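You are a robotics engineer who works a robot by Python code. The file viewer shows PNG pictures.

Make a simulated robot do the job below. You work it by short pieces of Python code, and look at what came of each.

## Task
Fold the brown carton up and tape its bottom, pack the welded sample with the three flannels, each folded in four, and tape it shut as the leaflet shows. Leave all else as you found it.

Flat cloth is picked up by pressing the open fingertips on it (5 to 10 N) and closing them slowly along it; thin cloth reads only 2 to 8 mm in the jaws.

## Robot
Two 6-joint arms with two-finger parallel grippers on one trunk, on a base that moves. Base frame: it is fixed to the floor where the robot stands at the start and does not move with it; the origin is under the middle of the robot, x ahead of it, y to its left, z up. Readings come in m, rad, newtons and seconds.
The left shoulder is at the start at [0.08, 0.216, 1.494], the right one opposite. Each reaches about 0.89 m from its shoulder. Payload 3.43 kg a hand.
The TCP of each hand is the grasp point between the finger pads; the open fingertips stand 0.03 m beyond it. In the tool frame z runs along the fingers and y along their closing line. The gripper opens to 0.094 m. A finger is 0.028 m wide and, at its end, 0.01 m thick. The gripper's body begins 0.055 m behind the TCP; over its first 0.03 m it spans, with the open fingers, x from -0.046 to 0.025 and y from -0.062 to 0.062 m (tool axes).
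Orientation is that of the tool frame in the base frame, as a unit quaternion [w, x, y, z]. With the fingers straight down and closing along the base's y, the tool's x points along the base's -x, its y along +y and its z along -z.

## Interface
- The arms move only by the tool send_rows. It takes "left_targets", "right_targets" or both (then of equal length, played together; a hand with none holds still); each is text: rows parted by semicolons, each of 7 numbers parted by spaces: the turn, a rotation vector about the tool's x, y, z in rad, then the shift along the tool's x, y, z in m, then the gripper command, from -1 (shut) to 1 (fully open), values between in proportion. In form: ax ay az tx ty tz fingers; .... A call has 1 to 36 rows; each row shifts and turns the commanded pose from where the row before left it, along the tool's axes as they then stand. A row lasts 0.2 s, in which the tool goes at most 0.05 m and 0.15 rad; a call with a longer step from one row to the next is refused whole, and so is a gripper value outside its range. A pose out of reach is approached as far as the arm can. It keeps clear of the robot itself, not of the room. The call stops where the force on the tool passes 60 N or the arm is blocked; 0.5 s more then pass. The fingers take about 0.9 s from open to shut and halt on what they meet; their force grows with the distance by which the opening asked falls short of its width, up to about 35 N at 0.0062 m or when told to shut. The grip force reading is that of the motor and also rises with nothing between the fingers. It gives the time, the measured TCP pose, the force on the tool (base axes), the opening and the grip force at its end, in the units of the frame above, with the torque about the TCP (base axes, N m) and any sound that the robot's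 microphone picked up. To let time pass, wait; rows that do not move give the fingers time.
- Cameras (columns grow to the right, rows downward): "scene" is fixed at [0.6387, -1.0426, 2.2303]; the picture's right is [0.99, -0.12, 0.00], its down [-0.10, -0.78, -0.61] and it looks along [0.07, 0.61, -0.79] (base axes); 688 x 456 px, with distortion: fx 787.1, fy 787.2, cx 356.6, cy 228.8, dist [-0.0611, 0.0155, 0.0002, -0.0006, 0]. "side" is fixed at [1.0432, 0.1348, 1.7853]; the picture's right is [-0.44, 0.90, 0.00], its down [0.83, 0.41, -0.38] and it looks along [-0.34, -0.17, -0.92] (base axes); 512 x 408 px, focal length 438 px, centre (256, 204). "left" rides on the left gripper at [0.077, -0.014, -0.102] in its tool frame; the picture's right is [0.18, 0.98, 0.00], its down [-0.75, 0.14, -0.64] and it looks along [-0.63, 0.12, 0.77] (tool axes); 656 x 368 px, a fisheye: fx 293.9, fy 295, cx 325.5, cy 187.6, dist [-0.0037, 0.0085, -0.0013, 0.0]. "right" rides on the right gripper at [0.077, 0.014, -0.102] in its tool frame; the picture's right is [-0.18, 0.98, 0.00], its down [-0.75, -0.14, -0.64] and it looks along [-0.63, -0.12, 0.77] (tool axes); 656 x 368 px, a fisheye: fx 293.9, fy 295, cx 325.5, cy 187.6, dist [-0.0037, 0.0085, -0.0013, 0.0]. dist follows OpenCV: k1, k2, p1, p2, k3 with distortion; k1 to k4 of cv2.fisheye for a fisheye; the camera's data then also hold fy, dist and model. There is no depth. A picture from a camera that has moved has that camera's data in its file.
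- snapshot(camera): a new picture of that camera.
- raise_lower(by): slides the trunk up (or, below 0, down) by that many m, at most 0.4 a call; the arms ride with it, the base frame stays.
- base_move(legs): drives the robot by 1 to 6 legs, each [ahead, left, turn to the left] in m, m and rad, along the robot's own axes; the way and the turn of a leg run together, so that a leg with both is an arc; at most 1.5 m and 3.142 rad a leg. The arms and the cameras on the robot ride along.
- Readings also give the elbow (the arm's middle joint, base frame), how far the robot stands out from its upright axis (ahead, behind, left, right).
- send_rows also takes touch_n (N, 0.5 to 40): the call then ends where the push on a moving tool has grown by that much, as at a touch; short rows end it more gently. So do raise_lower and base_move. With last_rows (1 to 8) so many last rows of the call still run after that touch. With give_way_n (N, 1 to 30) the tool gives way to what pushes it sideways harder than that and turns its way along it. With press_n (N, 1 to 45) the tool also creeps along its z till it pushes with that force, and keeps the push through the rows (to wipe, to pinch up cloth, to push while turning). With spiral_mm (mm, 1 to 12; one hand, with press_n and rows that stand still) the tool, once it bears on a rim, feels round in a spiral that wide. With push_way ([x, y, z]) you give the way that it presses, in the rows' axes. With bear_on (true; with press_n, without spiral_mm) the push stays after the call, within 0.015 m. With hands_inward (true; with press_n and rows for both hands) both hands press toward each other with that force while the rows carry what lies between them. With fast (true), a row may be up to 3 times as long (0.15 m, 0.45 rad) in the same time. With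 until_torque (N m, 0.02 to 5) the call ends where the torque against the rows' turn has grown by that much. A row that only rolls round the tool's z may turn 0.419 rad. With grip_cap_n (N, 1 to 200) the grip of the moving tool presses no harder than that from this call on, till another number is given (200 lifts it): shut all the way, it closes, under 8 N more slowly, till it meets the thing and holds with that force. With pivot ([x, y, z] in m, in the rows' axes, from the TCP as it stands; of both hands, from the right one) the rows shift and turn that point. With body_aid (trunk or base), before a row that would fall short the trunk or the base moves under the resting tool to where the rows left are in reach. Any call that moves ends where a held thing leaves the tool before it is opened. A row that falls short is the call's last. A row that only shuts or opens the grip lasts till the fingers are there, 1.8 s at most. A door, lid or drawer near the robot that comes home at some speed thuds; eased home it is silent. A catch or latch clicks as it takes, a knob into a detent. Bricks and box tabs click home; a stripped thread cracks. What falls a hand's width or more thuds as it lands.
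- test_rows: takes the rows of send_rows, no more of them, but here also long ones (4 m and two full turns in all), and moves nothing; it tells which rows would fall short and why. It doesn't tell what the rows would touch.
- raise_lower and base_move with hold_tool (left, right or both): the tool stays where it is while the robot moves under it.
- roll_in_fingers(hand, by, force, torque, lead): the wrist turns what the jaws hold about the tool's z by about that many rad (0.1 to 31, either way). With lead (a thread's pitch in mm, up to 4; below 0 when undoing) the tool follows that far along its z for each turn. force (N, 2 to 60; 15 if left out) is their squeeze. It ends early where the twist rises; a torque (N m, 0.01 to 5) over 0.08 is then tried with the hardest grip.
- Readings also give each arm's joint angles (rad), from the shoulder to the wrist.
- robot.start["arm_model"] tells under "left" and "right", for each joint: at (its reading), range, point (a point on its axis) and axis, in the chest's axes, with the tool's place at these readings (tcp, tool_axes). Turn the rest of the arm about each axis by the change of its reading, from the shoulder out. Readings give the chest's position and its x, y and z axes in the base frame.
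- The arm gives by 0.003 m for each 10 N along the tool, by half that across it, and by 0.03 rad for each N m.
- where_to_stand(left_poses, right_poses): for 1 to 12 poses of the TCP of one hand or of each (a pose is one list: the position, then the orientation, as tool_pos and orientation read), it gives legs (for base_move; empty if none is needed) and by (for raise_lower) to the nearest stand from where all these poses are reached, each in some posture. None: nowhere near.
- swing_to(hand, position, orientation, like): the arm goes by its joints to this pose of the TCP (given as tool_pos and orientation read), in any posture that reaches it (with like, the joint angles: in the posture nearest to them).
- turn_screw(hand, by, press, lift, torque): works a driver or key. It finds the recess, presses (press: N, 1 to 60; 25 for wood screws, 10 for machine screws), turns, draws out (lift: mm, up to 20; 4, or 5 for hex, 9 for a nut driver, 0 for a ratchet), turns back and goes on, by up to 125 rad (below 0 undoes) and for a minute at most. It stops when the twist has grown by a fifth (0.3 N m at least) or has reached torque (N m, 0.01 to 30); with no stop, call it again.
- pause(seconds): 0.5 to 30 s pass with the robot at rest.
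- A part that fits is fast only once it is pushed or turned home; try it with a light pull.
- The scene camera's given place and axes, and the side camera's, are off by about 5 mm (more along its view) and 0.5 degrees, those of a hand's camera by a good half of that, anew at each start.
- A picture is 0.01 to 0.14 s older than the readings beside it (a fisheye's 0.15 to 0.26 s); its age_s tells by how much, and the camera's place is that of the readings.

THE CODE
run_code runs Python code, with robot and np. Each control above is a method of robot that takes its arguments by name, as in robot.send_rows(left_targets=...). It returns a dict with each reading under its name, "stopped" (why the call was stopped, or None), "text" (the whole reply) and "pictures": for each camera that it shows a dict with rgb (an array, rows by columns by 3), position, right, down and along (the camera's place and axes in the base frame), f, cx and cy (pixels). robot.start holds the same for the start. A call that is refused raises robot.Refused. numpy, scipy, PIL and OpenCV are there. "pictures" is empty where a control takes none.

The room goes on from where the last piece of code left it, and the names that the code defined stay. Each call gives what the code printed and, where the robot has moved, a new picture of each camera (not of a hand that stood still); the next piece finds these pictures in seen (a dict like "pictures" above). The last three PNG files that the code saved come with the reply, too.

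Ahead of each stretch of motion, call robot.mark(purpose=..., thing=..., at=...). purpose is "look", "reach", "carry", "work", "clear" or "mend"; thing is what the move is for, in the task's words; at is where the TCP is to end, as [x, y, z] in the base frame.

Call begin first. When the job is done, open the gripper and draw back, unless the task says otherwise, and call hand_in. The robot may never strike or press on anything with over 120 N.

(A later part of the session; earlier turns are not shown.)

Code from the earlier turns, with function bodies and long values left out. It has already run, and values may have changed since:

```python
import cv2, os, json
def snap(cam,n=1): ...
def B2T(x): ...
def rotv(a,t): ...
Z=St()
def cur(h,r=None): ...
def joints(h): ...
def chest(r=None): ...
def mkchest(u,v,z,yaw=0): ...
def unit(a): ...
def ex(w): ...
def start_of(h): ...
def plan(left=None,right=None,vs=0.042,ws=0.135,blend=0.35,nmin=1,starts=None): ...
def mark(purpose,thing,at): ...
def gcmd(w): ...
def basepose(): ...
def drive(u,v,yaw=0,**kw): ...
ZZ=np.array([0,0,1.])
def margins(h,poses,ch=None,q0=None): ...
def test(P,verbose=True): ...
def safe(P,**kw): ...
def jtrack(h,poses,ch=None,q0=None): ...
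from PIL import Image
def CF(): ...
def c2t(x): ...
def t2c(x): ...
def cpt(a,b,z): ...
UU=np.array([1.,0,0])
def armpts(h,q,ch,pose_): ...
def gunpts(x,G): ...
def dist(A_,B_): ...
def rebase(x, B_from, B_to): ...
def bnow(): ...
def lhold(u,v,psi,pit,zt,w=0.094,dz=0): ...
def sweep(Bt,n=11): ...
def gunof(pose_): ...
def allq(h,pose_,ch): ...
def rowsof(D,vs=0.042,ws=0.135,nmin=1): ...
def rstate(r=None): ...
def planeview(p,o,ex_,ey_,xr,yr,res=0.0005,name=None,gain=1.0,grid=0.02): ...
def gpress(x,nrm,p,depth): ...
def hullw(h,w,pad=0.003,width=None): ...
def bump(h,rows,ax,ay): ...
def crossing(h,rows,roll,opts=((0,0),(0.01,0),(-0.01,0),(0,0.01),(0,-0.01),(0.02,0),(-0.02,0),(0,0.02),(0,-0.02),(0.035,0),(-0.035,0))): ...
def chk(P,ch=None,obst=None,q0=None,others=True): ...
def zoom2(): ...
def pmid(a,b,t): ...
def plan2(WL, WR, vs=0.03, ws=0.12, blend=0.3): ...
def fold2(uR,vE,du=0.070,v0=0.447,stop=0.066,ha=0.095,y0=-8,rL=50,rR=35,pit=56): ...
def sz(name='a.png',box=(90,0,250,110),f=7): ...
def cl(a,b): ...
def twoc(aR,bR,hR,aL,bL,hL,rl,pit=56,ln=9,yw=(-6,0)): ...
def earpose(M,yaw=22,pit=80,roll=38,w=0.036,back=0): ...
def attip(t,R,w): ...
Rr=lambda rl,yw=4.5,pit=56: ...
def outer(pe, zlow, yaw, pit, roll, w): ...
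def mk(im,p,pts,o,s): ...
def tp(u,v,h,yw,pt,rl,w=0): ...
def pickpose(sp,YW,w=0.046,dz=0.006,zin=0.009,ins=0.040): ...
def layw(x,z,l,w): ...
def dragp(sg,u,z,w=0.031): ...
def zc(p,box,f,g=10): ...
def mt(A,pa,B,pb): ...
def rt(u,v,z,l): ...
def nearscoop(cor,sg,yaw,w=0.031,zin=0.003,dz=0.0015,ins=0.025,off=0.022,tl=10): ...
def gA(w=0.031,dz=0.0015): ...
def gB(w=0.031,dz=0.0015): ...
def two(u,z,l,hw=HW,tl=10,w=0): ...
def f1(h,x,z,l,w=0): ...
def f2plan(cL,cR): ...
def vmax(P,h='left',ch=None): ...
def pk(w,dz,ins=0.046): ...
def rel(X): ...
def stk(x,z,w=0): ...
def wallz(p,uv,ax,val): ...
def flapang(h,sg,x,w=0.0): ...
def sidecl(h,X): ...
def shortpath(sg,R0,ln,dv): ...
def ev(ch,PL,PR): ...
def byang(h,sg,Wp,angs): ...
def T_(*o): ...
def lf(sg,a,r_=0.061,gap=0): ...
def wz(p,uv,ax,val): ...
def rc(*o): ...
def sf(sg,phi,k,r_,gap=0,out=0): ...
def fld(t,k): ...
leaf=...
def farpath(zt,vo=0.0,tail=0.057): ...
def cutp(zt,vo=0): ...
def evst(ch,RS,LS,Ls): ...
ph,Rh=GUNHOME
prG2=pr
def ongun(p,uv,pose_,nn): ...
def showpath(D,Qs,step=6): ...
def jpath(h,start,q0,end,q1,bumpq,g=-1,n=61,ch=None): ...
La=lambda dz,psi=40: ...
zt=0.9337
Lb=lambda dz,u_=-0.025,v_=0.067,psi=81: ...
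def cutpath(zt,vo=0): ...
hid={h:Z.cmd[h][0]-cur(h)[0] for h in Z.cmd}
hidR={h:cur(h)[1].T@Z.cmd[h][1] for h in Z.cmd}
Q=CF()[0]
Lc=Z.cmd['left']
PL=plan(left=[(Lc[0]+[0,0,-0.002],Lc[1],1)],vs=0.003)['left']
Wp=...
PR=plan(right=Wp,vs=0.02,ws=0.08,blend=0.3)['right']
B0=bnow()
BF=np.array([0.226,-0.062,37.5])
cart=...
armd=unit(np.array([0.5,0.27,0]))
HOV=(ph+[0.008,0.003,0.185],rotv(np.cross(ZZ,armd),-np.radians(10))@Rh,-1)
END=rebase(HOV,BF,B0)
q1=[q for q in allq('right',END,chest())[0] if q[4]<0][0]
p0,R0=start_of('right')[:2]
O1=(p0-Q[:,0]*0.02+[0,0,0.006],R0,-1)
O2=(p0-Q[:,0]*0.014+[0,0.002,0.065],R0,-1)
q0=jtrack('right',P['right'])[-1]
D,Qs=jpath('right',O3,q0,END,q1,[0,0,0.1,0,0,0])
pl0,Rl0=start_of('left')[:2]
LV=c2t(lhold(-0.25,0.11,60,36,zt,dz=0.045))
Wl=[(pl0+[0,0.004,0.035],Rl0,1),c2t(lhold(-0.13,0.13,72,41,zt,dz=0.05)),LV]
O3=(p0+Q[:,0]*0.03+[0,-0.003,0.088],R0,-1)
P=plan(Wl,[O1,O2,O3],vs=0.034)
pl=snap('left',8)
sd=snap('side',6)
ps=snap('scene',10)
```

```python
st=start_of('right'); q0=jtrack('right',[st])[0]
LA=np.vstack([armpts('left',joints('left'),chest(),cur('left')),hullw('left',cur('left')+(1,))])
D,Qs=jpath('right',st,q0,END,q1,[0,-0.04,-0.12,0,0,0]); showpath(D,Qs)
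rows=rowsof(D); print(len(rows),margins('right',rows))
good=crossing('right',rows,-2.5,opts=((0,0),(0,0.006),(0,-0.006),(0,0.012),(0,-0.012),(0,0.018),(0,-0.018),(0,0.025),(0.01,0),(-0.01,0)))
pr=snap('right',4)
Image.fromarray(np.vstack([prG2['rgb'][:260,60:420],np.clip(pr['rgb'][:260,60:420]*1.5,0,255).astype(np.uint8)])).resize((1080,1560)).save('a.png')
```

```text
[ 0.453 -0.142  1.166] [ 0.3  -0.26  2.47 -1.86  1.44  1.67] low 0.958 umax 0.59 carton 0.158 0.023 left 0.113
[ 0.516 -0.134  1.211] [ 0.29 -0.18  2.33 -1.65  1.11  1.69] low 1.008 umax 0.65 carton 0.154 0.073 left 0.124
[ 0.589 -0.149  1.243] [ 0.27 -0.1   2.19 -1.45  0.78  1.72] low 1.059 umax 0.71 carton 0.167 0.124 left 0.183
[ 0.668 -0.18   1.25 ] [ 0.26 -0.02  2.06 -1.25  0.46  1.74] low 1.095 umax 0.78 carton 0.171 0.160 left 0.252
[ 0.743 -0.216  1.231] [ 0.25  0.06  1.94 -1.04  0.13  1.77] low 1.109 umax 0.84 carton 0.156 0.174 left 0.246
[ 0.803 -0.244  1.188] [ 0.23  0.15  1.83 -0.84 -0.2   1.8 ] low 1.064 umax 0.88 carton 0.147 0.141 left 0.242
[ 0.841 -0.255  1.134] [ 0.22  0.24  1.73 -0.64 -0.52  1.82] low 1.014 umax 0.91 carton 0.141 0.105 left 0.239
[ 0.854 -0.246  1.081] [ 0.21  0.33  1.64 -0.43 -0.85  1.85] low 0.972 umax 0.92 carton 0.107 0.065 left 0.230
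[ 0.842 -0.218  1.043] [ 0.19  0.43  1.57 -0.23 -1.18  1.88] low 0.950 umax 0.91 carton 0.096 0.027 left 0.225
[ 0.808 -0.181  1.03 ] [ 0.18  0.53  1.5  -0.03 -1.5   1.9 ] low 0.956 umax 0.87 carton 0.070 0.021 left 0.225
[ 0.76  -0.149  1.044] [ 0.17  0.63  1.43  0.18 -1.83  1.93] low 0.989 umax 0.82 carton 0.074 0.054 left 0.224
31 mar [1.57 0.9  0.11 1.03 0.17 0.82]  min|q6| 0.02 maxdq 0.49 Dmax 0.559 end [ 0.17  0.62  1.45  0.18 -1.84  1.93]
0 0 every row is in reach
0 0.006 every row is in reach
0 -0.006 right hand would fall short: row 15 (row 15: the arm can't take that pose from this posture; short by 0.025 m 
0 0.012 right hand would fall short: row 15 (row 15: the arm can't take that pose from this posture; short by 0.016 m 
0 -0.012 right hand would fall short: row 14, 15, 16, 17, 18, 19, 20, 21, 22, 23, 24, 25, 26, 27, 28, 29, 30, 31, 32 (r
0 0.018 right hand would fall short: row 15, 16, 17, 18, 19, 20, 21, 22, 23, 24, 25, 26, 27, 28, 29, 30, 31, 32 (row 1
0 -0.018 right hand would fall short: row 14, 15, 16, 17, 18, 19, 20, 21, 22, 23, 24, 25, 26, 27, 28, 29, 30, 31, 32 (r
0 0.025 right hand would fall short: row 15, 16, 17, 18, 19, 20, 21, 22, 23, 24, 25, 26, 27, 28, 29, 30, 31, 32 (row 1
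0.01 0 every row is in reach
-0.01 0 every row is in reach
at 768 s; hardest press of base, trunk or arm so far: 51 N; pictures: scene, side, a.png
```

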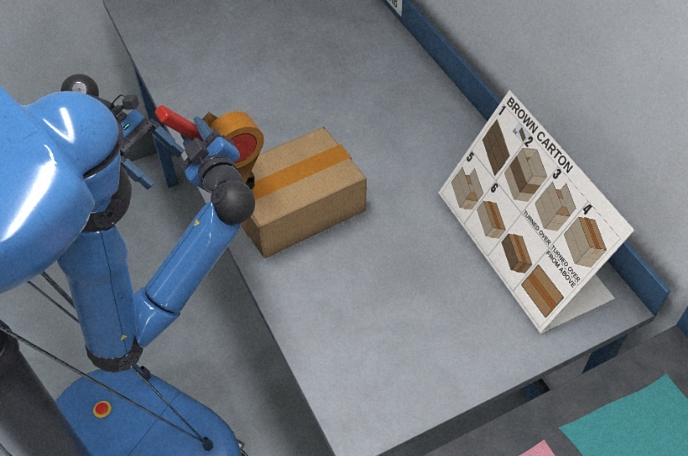

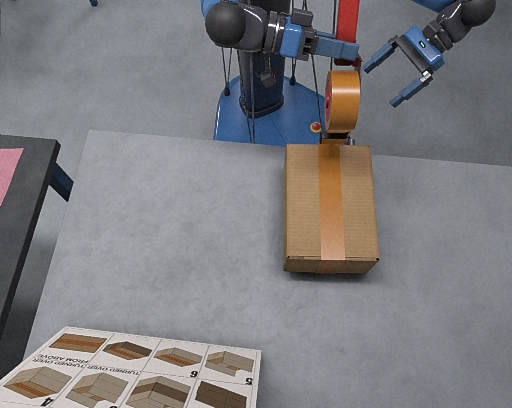

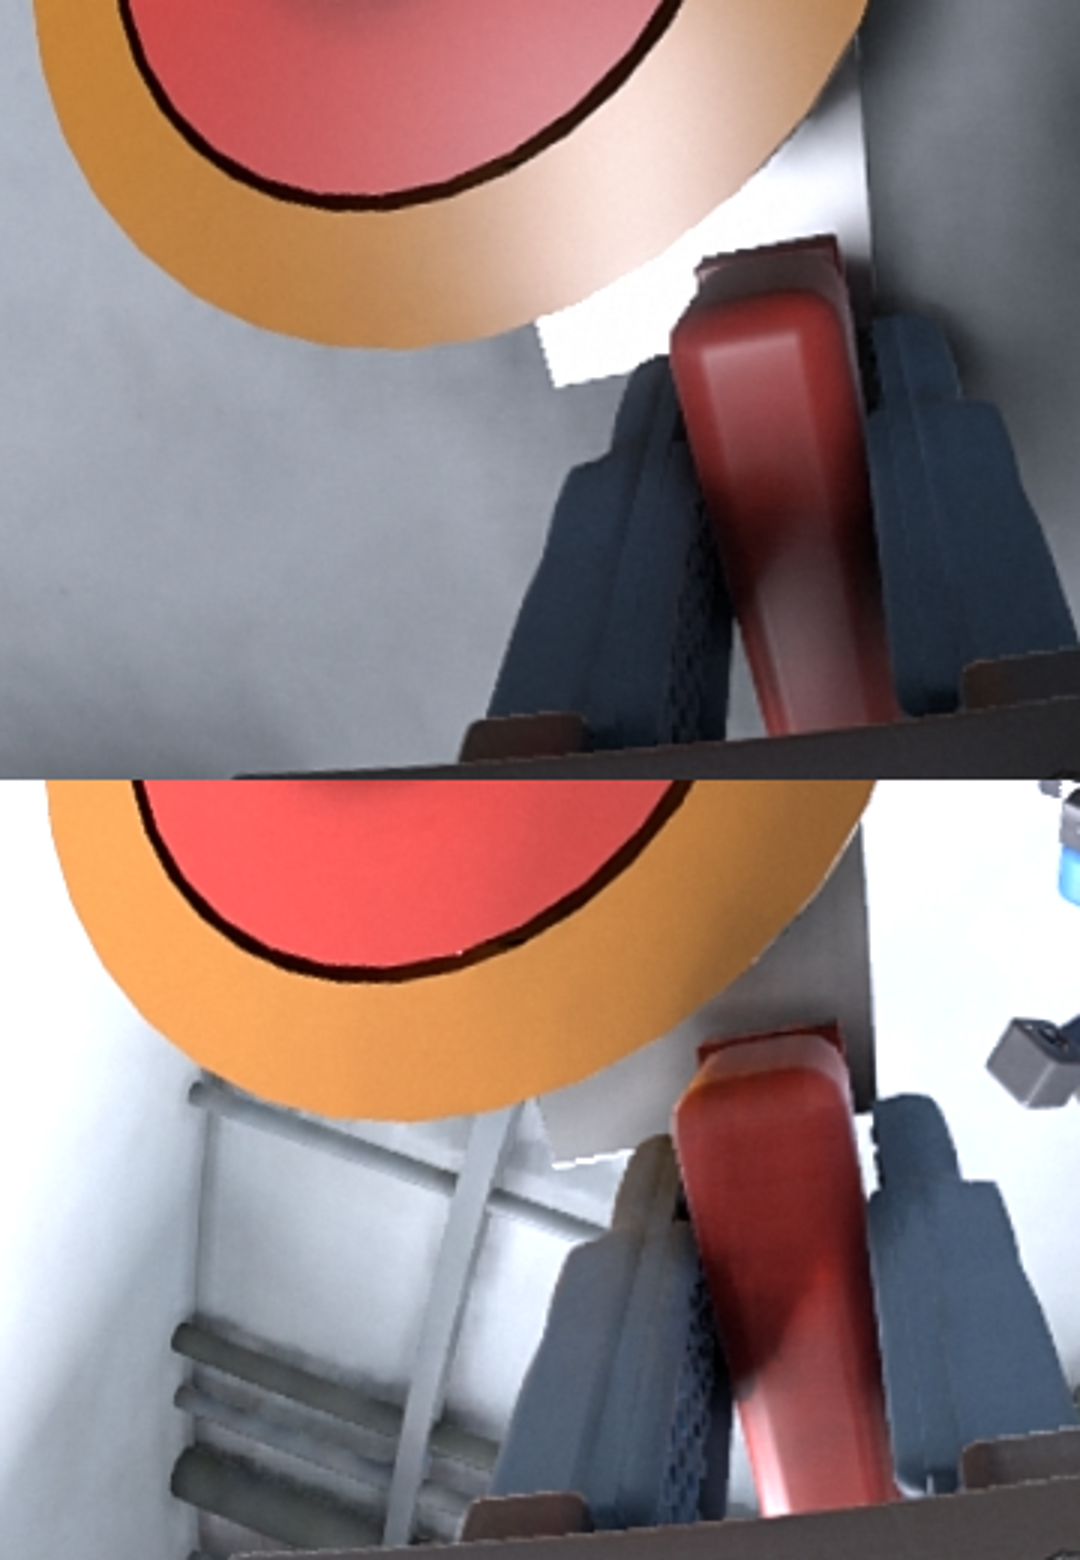

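```python
D,Qs=jpath('right',st,q0,END,q1,[0,-0.02,-0.03,0,0,0]); showpath(D,Qs,10)
rows=rowsof(D); print(len(rows),margins('right',rows))
ays=(-0.006,-0.003,0,0.003,0.006,0.009,0.012)
good=crossing('right',rows,-2.5,opts=[(0,a) for a in ays])
if len(good)>=2:
    ay=float(np.mean([g[1] for g in good])); rr=bump('right',rows,0,ay); print('ay',ay)
    mark('carry','tape gun',END[0])
    r=safe({'right':rr})
    if not r['bad']:
        B0=bnow(); ok=True
        for B in sweep(BF,7):
            ch=mkchest(B[0],B[1],chest()[0][2],np.radians(B[2])); a=rebase(cur('right'),B0,B)+(-1,); b=rebase(cur('left'),B0,B)+(1,)
            gp=gunpts(*gunof(a)); A_=np.vstack([armpts('right',joints('right'),ch,a),hullw('right',a)]); L_=np.vstack([armpts('left',joints('left'),ch,b),hullw('left',b)])
            d=(dist(gp,cart),dist(A_,cart),dist(L_,cart),dist(np.vstack([A_,gp]),leaf)); ok&=min(d)>0.025; print(B.round(3),np.round(d,3),b[0].round(3))
        if ok:
            mark('carry','tape gun',HOV[0])
            r=drive(BF[0],BF[1],np.radians(BF[2]))
```

```text
[ 0.453 -0.142  1.166] [ 0.3  -0.26  2.47 -1.86  1.44  1.67] low 0.958 umax 0.59 carton 0.158 0.023 left 0.113
[ 0.556 -0.144  1.256] [ 0.28 -0.12  2.28 -1.52  0.89  1.71] low 1.069 umax 0.69 carton 0.182 0.134 left 0.171
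[ 0.678 -0.197  1.291] [ 0.26  0.02  2.1  -1.18  0.35  1.75] low 1.154 umax 0.79 carton 0.184 0.219 left 0.254
[ 0.791 -0.247  1.244] [ 0.23  0.17  1.92 -0.84 -0.2   1.8 ] low 1.128 umax 0.88 carton 0.165 0.201 left 0.244
[ 0.853 -0.251  1.147] [ 0.21  0.32  1.75 -0.5  -0.74  1.84] low 1.038 umax 0.92 carton 0.156 0.125 left 0.231
[ 0.838 -0.204  1.062] [ 0.19  0.47  1.59 -0.16 -1.29  1.89] low 0.974 umax 0.91 carton 0.118 0.045 left 0.225
[ 0.76  -0.149  1.044] [ 0.17  0.63  1.43  0.18 -1.83  1.93] low 0.989 umax 0.82 carton 0.074 0.054 left 0.224
32 mar [1.57 0.9  0.11 1.03 0.17 1.01]  min|q6| 0.02 maxdq 0.31 Dmax 0.559 end [ 0.17  0.62  1.45  0.18 -1.84  1.93]
0 -0.006 right hand would fall short: row 15 (row 15: the arm can't take that pose from this posture; short by 0.025 m 
0 -0.003 every row is in reach
0 0 every row is in reach
0 0.003 every row is in reach
0 0.006 every row is in reach
0 0.009 right hand would fall short: row 15 (row 15: the arm can't take that pose from this posture; short by 0.024 m 
0 0.012 right hand would fall short: row 15 (row 15: the arm can't take that pose from this posture; short by 0.016 m 
ay 0.0015
t=775.1 stopped=None
 r p=[ 0.7608 -0.1481  1.0499] F=[-0.5  0.4 -3.6] T=[-0.22 -0.11 -0.03] gap=0.0262 fg=34.8 q=[ 0.16  0.62  1.48  0.17 -1.84  1.92] dev=[0.7 0.5 5.9] 0.023
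 right joints allow a turn about the tool's z of: [1.047, -4.887] | hardest press of base, trunk or arm so far: 51 N | stops so far: 2, the hardest at 78 N
[ 0.053 -0.258 31.593] [0.06  0.08  0.09  0.245] [ 0.381 -0.009  1.007]
[ 0.083 -0.226 32.578] [0.061 0.08  0.096 0.223] [0.407 0.028 1.007]
[ 0.113 -0.194 33.562] [0.065 0.089 0.117 0.211] [0.432 0.066 1.007]
[ 0.142 -0.162 34.547] [0.082 0.106 0.121 0.21 ] [0.457 0.103 1.007]
[ 0.171 -0.129 35.531] [0.113 0.128 0.138 0.221] [0.481 0.142 1.007]
[ 0.199 -0.096 36.516] [0.145 0.128 0.166 0.241] [0.504 0.18  1.007]
[ 0.226 -0.062 37.5  ] [0.173 0.128 0.2   0.27 ] [0.527 0.219 1.007]
t=778.5 stopped=None
 l p=[0.5357 0.2181 1.0064] F=[-0.5  0.4 -1. ] T=[-0.22 -0.13  0.16] gap=0.0941 fg=0.1 q=[-0.03 -0.05  2.04  0.96 -1.76  1.96]
 r p=[0.9268 0.1162 1.0489] F=[-2.   0.3 -2.8] T=[-0.41 -0.27 -0.02] gap=0.0262 fg=35.0 q=[ 0.17  0.62  1.47  0.18 -1.84  1.93]
 hardest press of base, trunk or arm so far: 51 N | stops so far: 2, the hardest at 78 N
base (array([ 0.2318, -0.0627]), np.float64(0.644511929627082)) [ 0.2329 -0.0603  1.3949]
at 779 s; hardest press of base, trunk or arm so far: 51 N; pictures: scene, right, left, side
```

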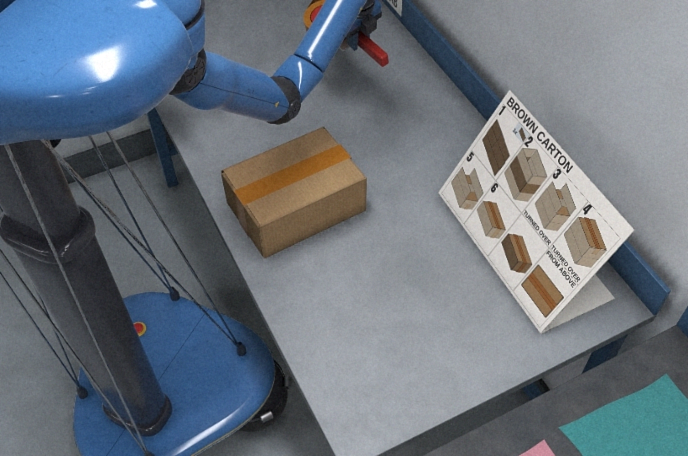

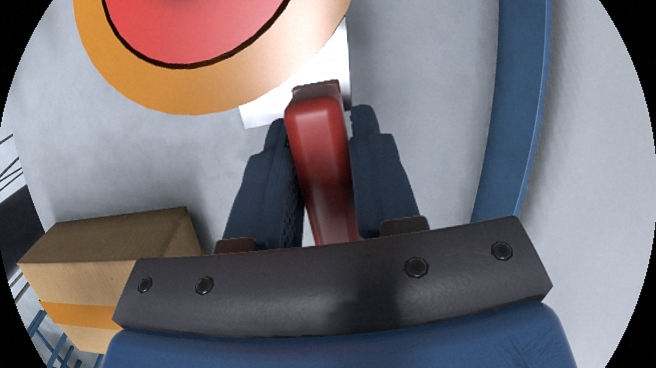

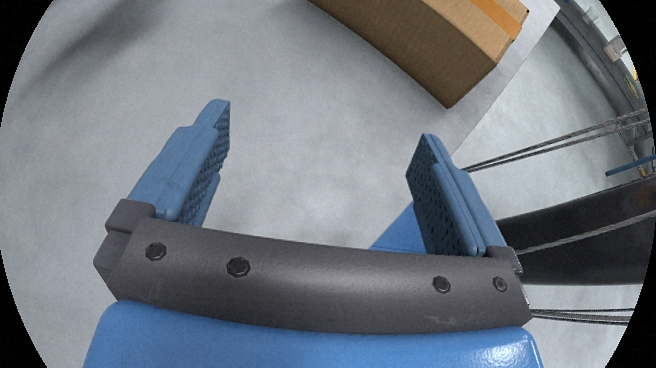

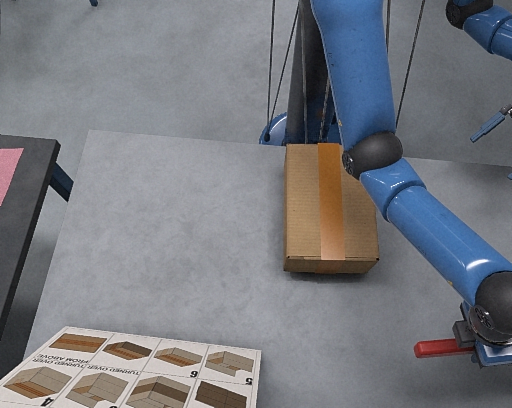

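```python
Rs=Rh@ex(np.array([0,np.radians(0.8),0]))
P=plan(right=[(ph+[0,0,0.08],Rs,-1),(ph+[0,0,0.003],Rs,-1)],vs=0.034); chk(P,chest(),cart)
mark('carry','tape gun',ph)
r=safe(P)
x,G=gunof(cur('right')); print(x.round(4))
```

```text
right mar [1.7  1.51 0.8  2.68 0.18 1.08]  min|q6| 1.43 maxdq 0.11 Dmax 0.652 end [ 0.16  0.65  0.83  0.18 -1.43  1.86] | carton 0.107@7 mast 0.087 lowest 0.0101
arms 0.227@2 of 8 (end 0.230)
t=781.2 stopped=None
 r p=[0.9126 0.1165 0.8635] F=[-0.4  0.4 -4.7] T=[-0.11 -0.18  0.07] gap=0.0262 fg=34.4 q=[ 0.16  0.64  0.85  0.18 -1.44  1.86] dev=[-1.6 -1.1  1.5] 0.002
 right joints allow a turn about the tool's z of: [1.047, -4.712] | hardest press of base, trunk or arm so far: 51 N | stops so far: 2, the hardest at 78 N
[0.9082 0.3145 0.8559]
at 781 s; hardest press of base, trunk or arm so far: 51 N; pictures: scene, right, side
```

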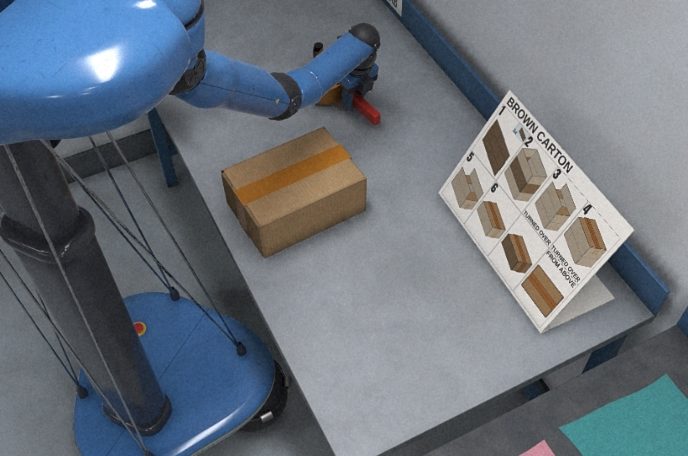

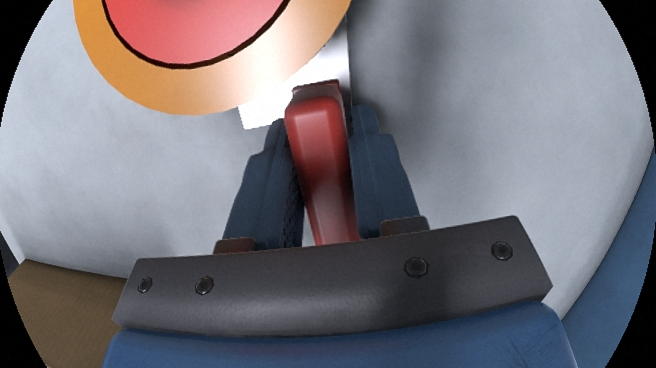

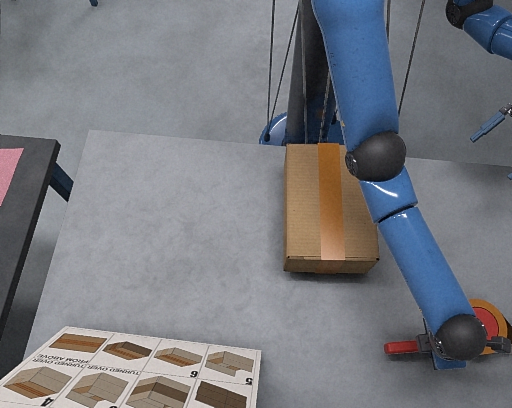

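```python
pd_=ph+[0.0005,0.0005,-0.0025]
Pa=plan(right=[(pd_,Rs,-1)],vs=0.004)['right']
mark('carry','tape gun',pd_)
r=safe({'right':Pa})
FIN=(np.array([0.80,0.09,1.075]),rotv(np.cross(ZZ,armd),-np.radians(22))@Rh,1)
Pb=plan(right=[(pd_+[0,0,0.075],Rs,gcmd(0.052)),FIN],vs=0.036,starts={'right':(pd_,Rs,gcmd(0.048))})['right']
P={'right':[(pd_,Rs,gcmd(0.048))]+Pb}; chk(P,chest(),cart)
if not r['bad'] and B2T(r['right_wrist_force'])[2]>-3.5:
    mark('clear','tape gun',FIN[0])
    r=safe(P)
    ps=snap('scene',8); sd=snap('side',6)
    Image.fromarray(zc(ps,(200,30,400,270),4,20)).save('a.png')
```

```text
t=781.9 stopped=None
 r p=[0.9127 0.1168 0.8585] F=[-1.3 -0.4 -2.8] T=[-0.21 -0.35  0.04] gap=0.0262 fg=34.7 q=[ 0.16  0.65  0.83  0.18 -1.42  1.86] dev=[-2.  -1.3  2. ] 0.002
 right joints allow a turn about the tool's z of: [1.047, -4.712] | hardest press of base, trunk or arm so far: 51 N | stops so far: 2, the hardest at 78 N
right mar [1.71 1.41 0.45 2.68 0.08 0.99]  min|q6| 1.40 maxdq 0.24 Dmax 0.656 end [ 0.07  0.26  2.12  0.14 -1.93  2.01] | carton 0.062@9 mast 0.087 lowest 0.0045
arms 0.195@9 of 10 (end 0.195)
t=784.8 stopped=None
 r p=[0.7983 0.0887 1.0768] F=[-0.9  0.4 -0.3] T=[ 0.11 -0.05  0.07] gap=0.0941 fg=0.1 q=[ 0.08  0.26  2.12  0.15 -1.94  2.02] dev=[-1.7 -1.3  1.8] 0.004
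 right joints allow a turn about the tool's z of: [0.873, -4.887] | hardest press of base, trunk or arm so far: 51 N | stops so far: 2, the hardest at 78 N
at 785 s; hardest press of base, trunk or arm so far: 51 N; pictures: scene, right, side, a.png
```

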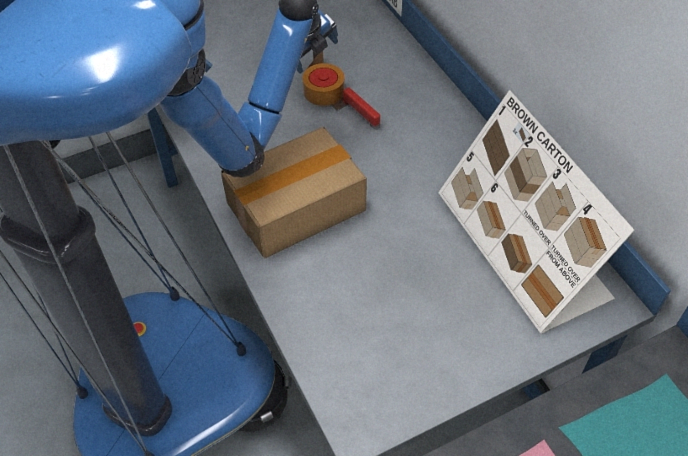

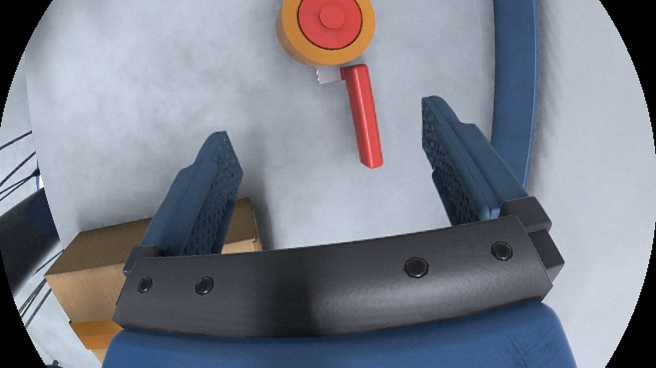

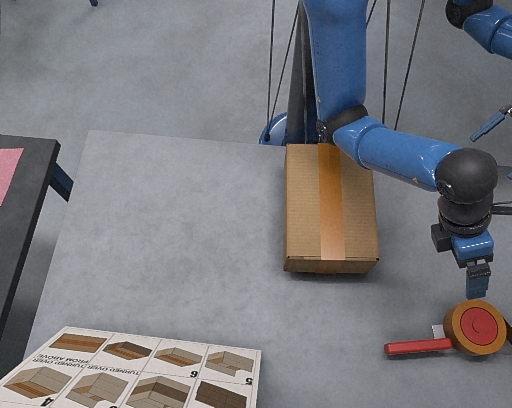

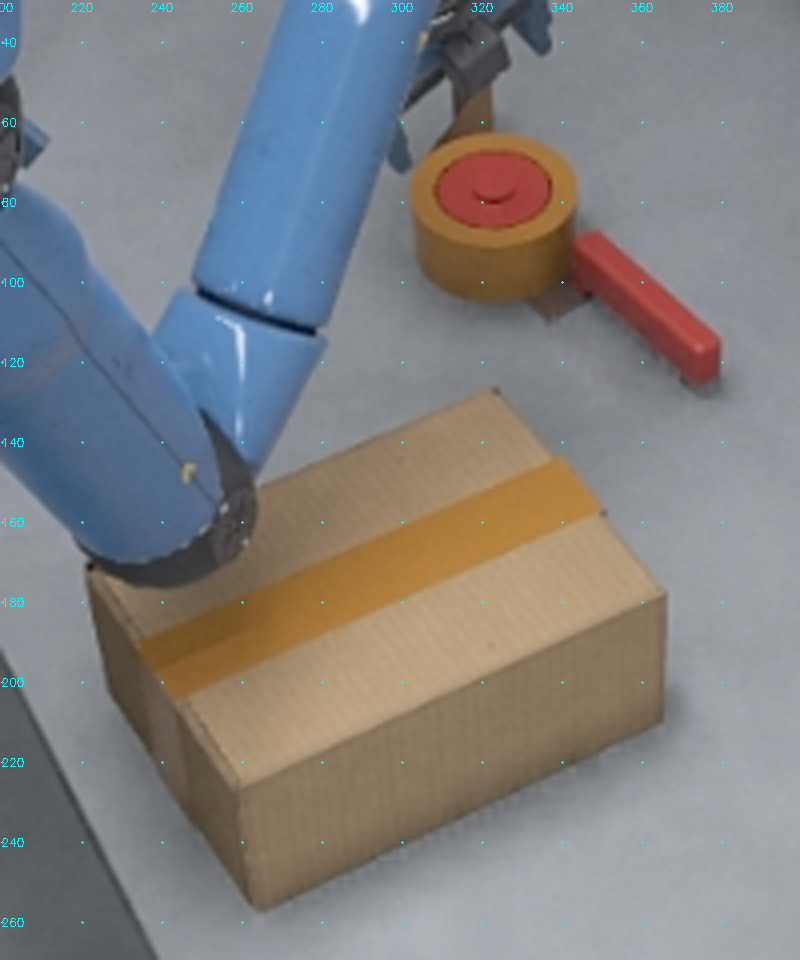

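```python
bp,by=basepose()
mark('clear','carton',cur('right')[0]+[-0.2,0,0])
r=drive(bp[0]-0.2,bp[1],by)
ps=snap('scene',8); sd=snap('side',8)
s0=robot.start['pictures']
Image.fromarray(np.vstack([s0['scene']['rgb'],ps['rgb']])).resize((1032,1368)).save('a.png')
planeview(sd,cpt(0,0,zt),Q[:,1],Q[:,0],(-0.12,0.12),(-0.16,0.18),0.0004,'b.png',1.3,0.02);
planeview(sd,cpt(0.1325,0,zt),Q[:,1],ZZ,(-0.11,0.12),(-0.13,0.03),0.0003,'c.png',2.0,0.02);
```

```text
t=787.1 stopped=None
 l p=[0.3345 0.2159 1.0076] F=[-0.9 -0.   0. ] T=[-0.12 -0.05  0.1 ] gap=0.0941 fg=0.1 q=[-0.03 -0.05  2.04  0.96 -1.76  1.96]
 r p=[0.5974 0.0865 1.078 ] F=[-0.5 -0.1 -0.3] T=[0.1  0.11 0.  ] gap=0.0941 fg=0.0 q=[ 0.08  0.26  2.12  0.15 -1.94  2.02]
 hardest press of base, trunk or arm so far: 51 N | stops so far: 2, the hardest at 78 N
base (array([ 0.0313, -0.0639]), np.float64(0.6455119296270819)) [ 0.0295 -0.0618  1.3949]
at 787 s; hardest press of base, trunk or arm so far: 51 N; pictures: scene, right, left, side, a.png, b.png, c.png
```

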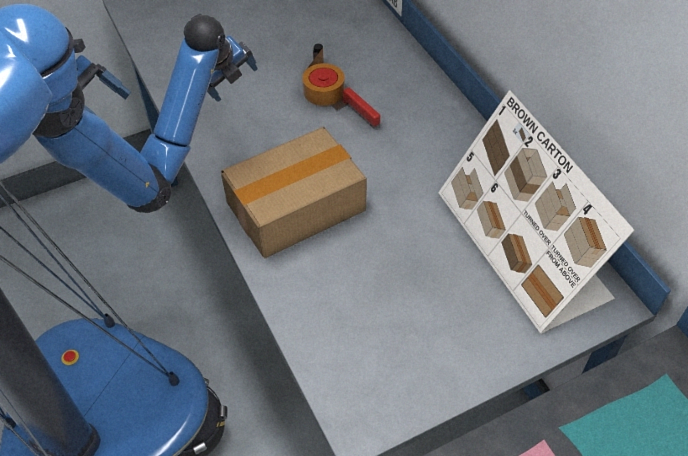

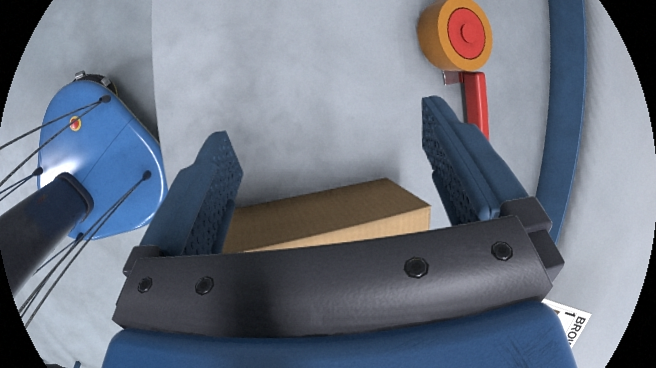

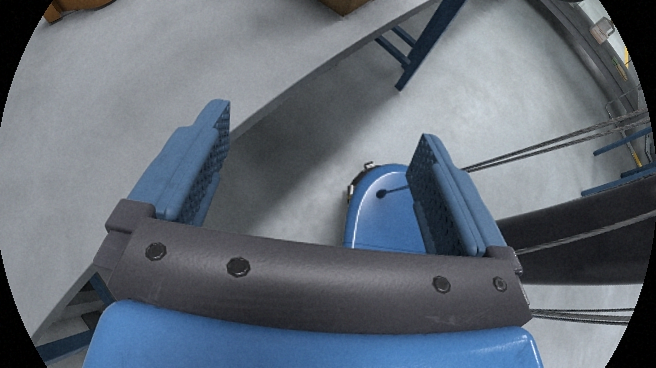

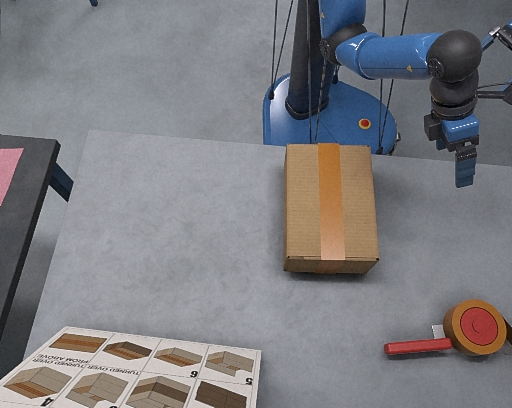

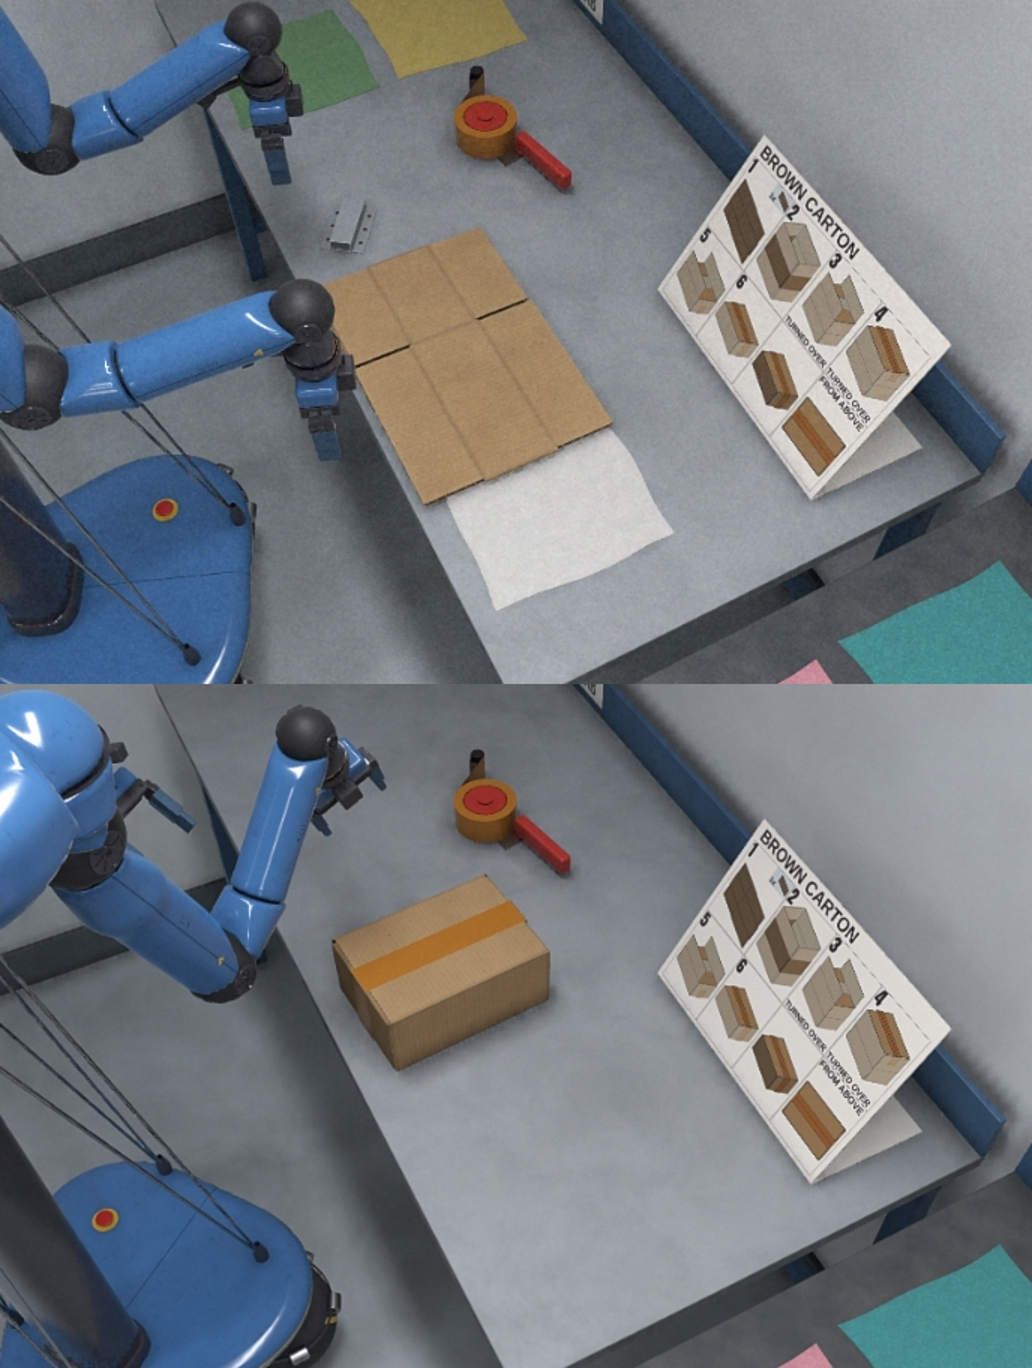

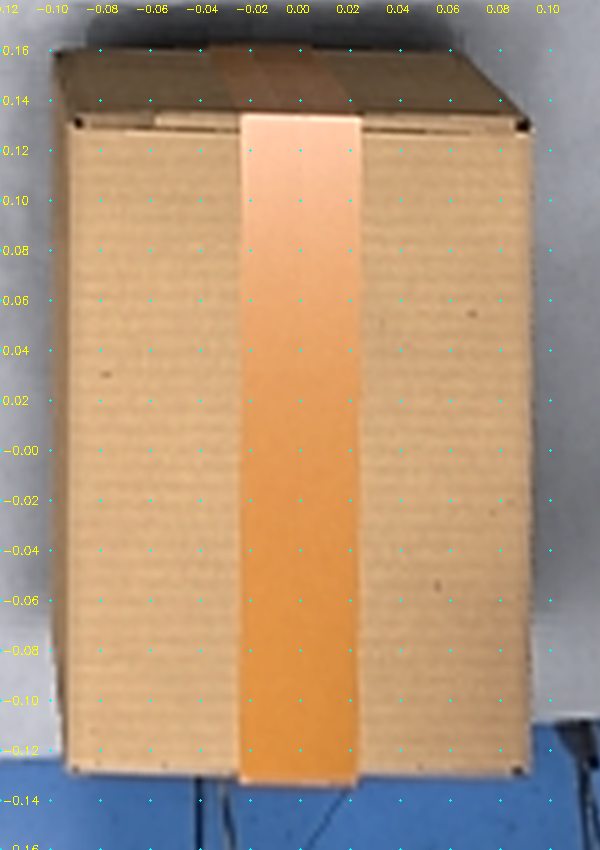

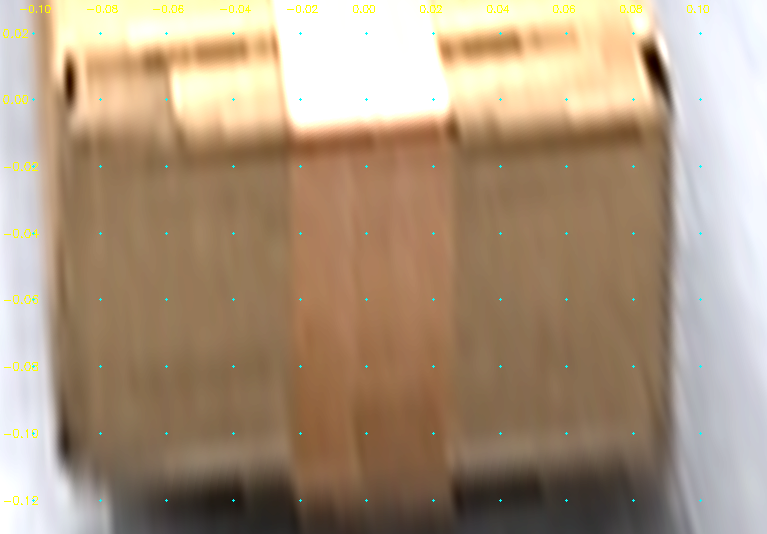

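Request:
hand_in()

```text
Handed in.
```

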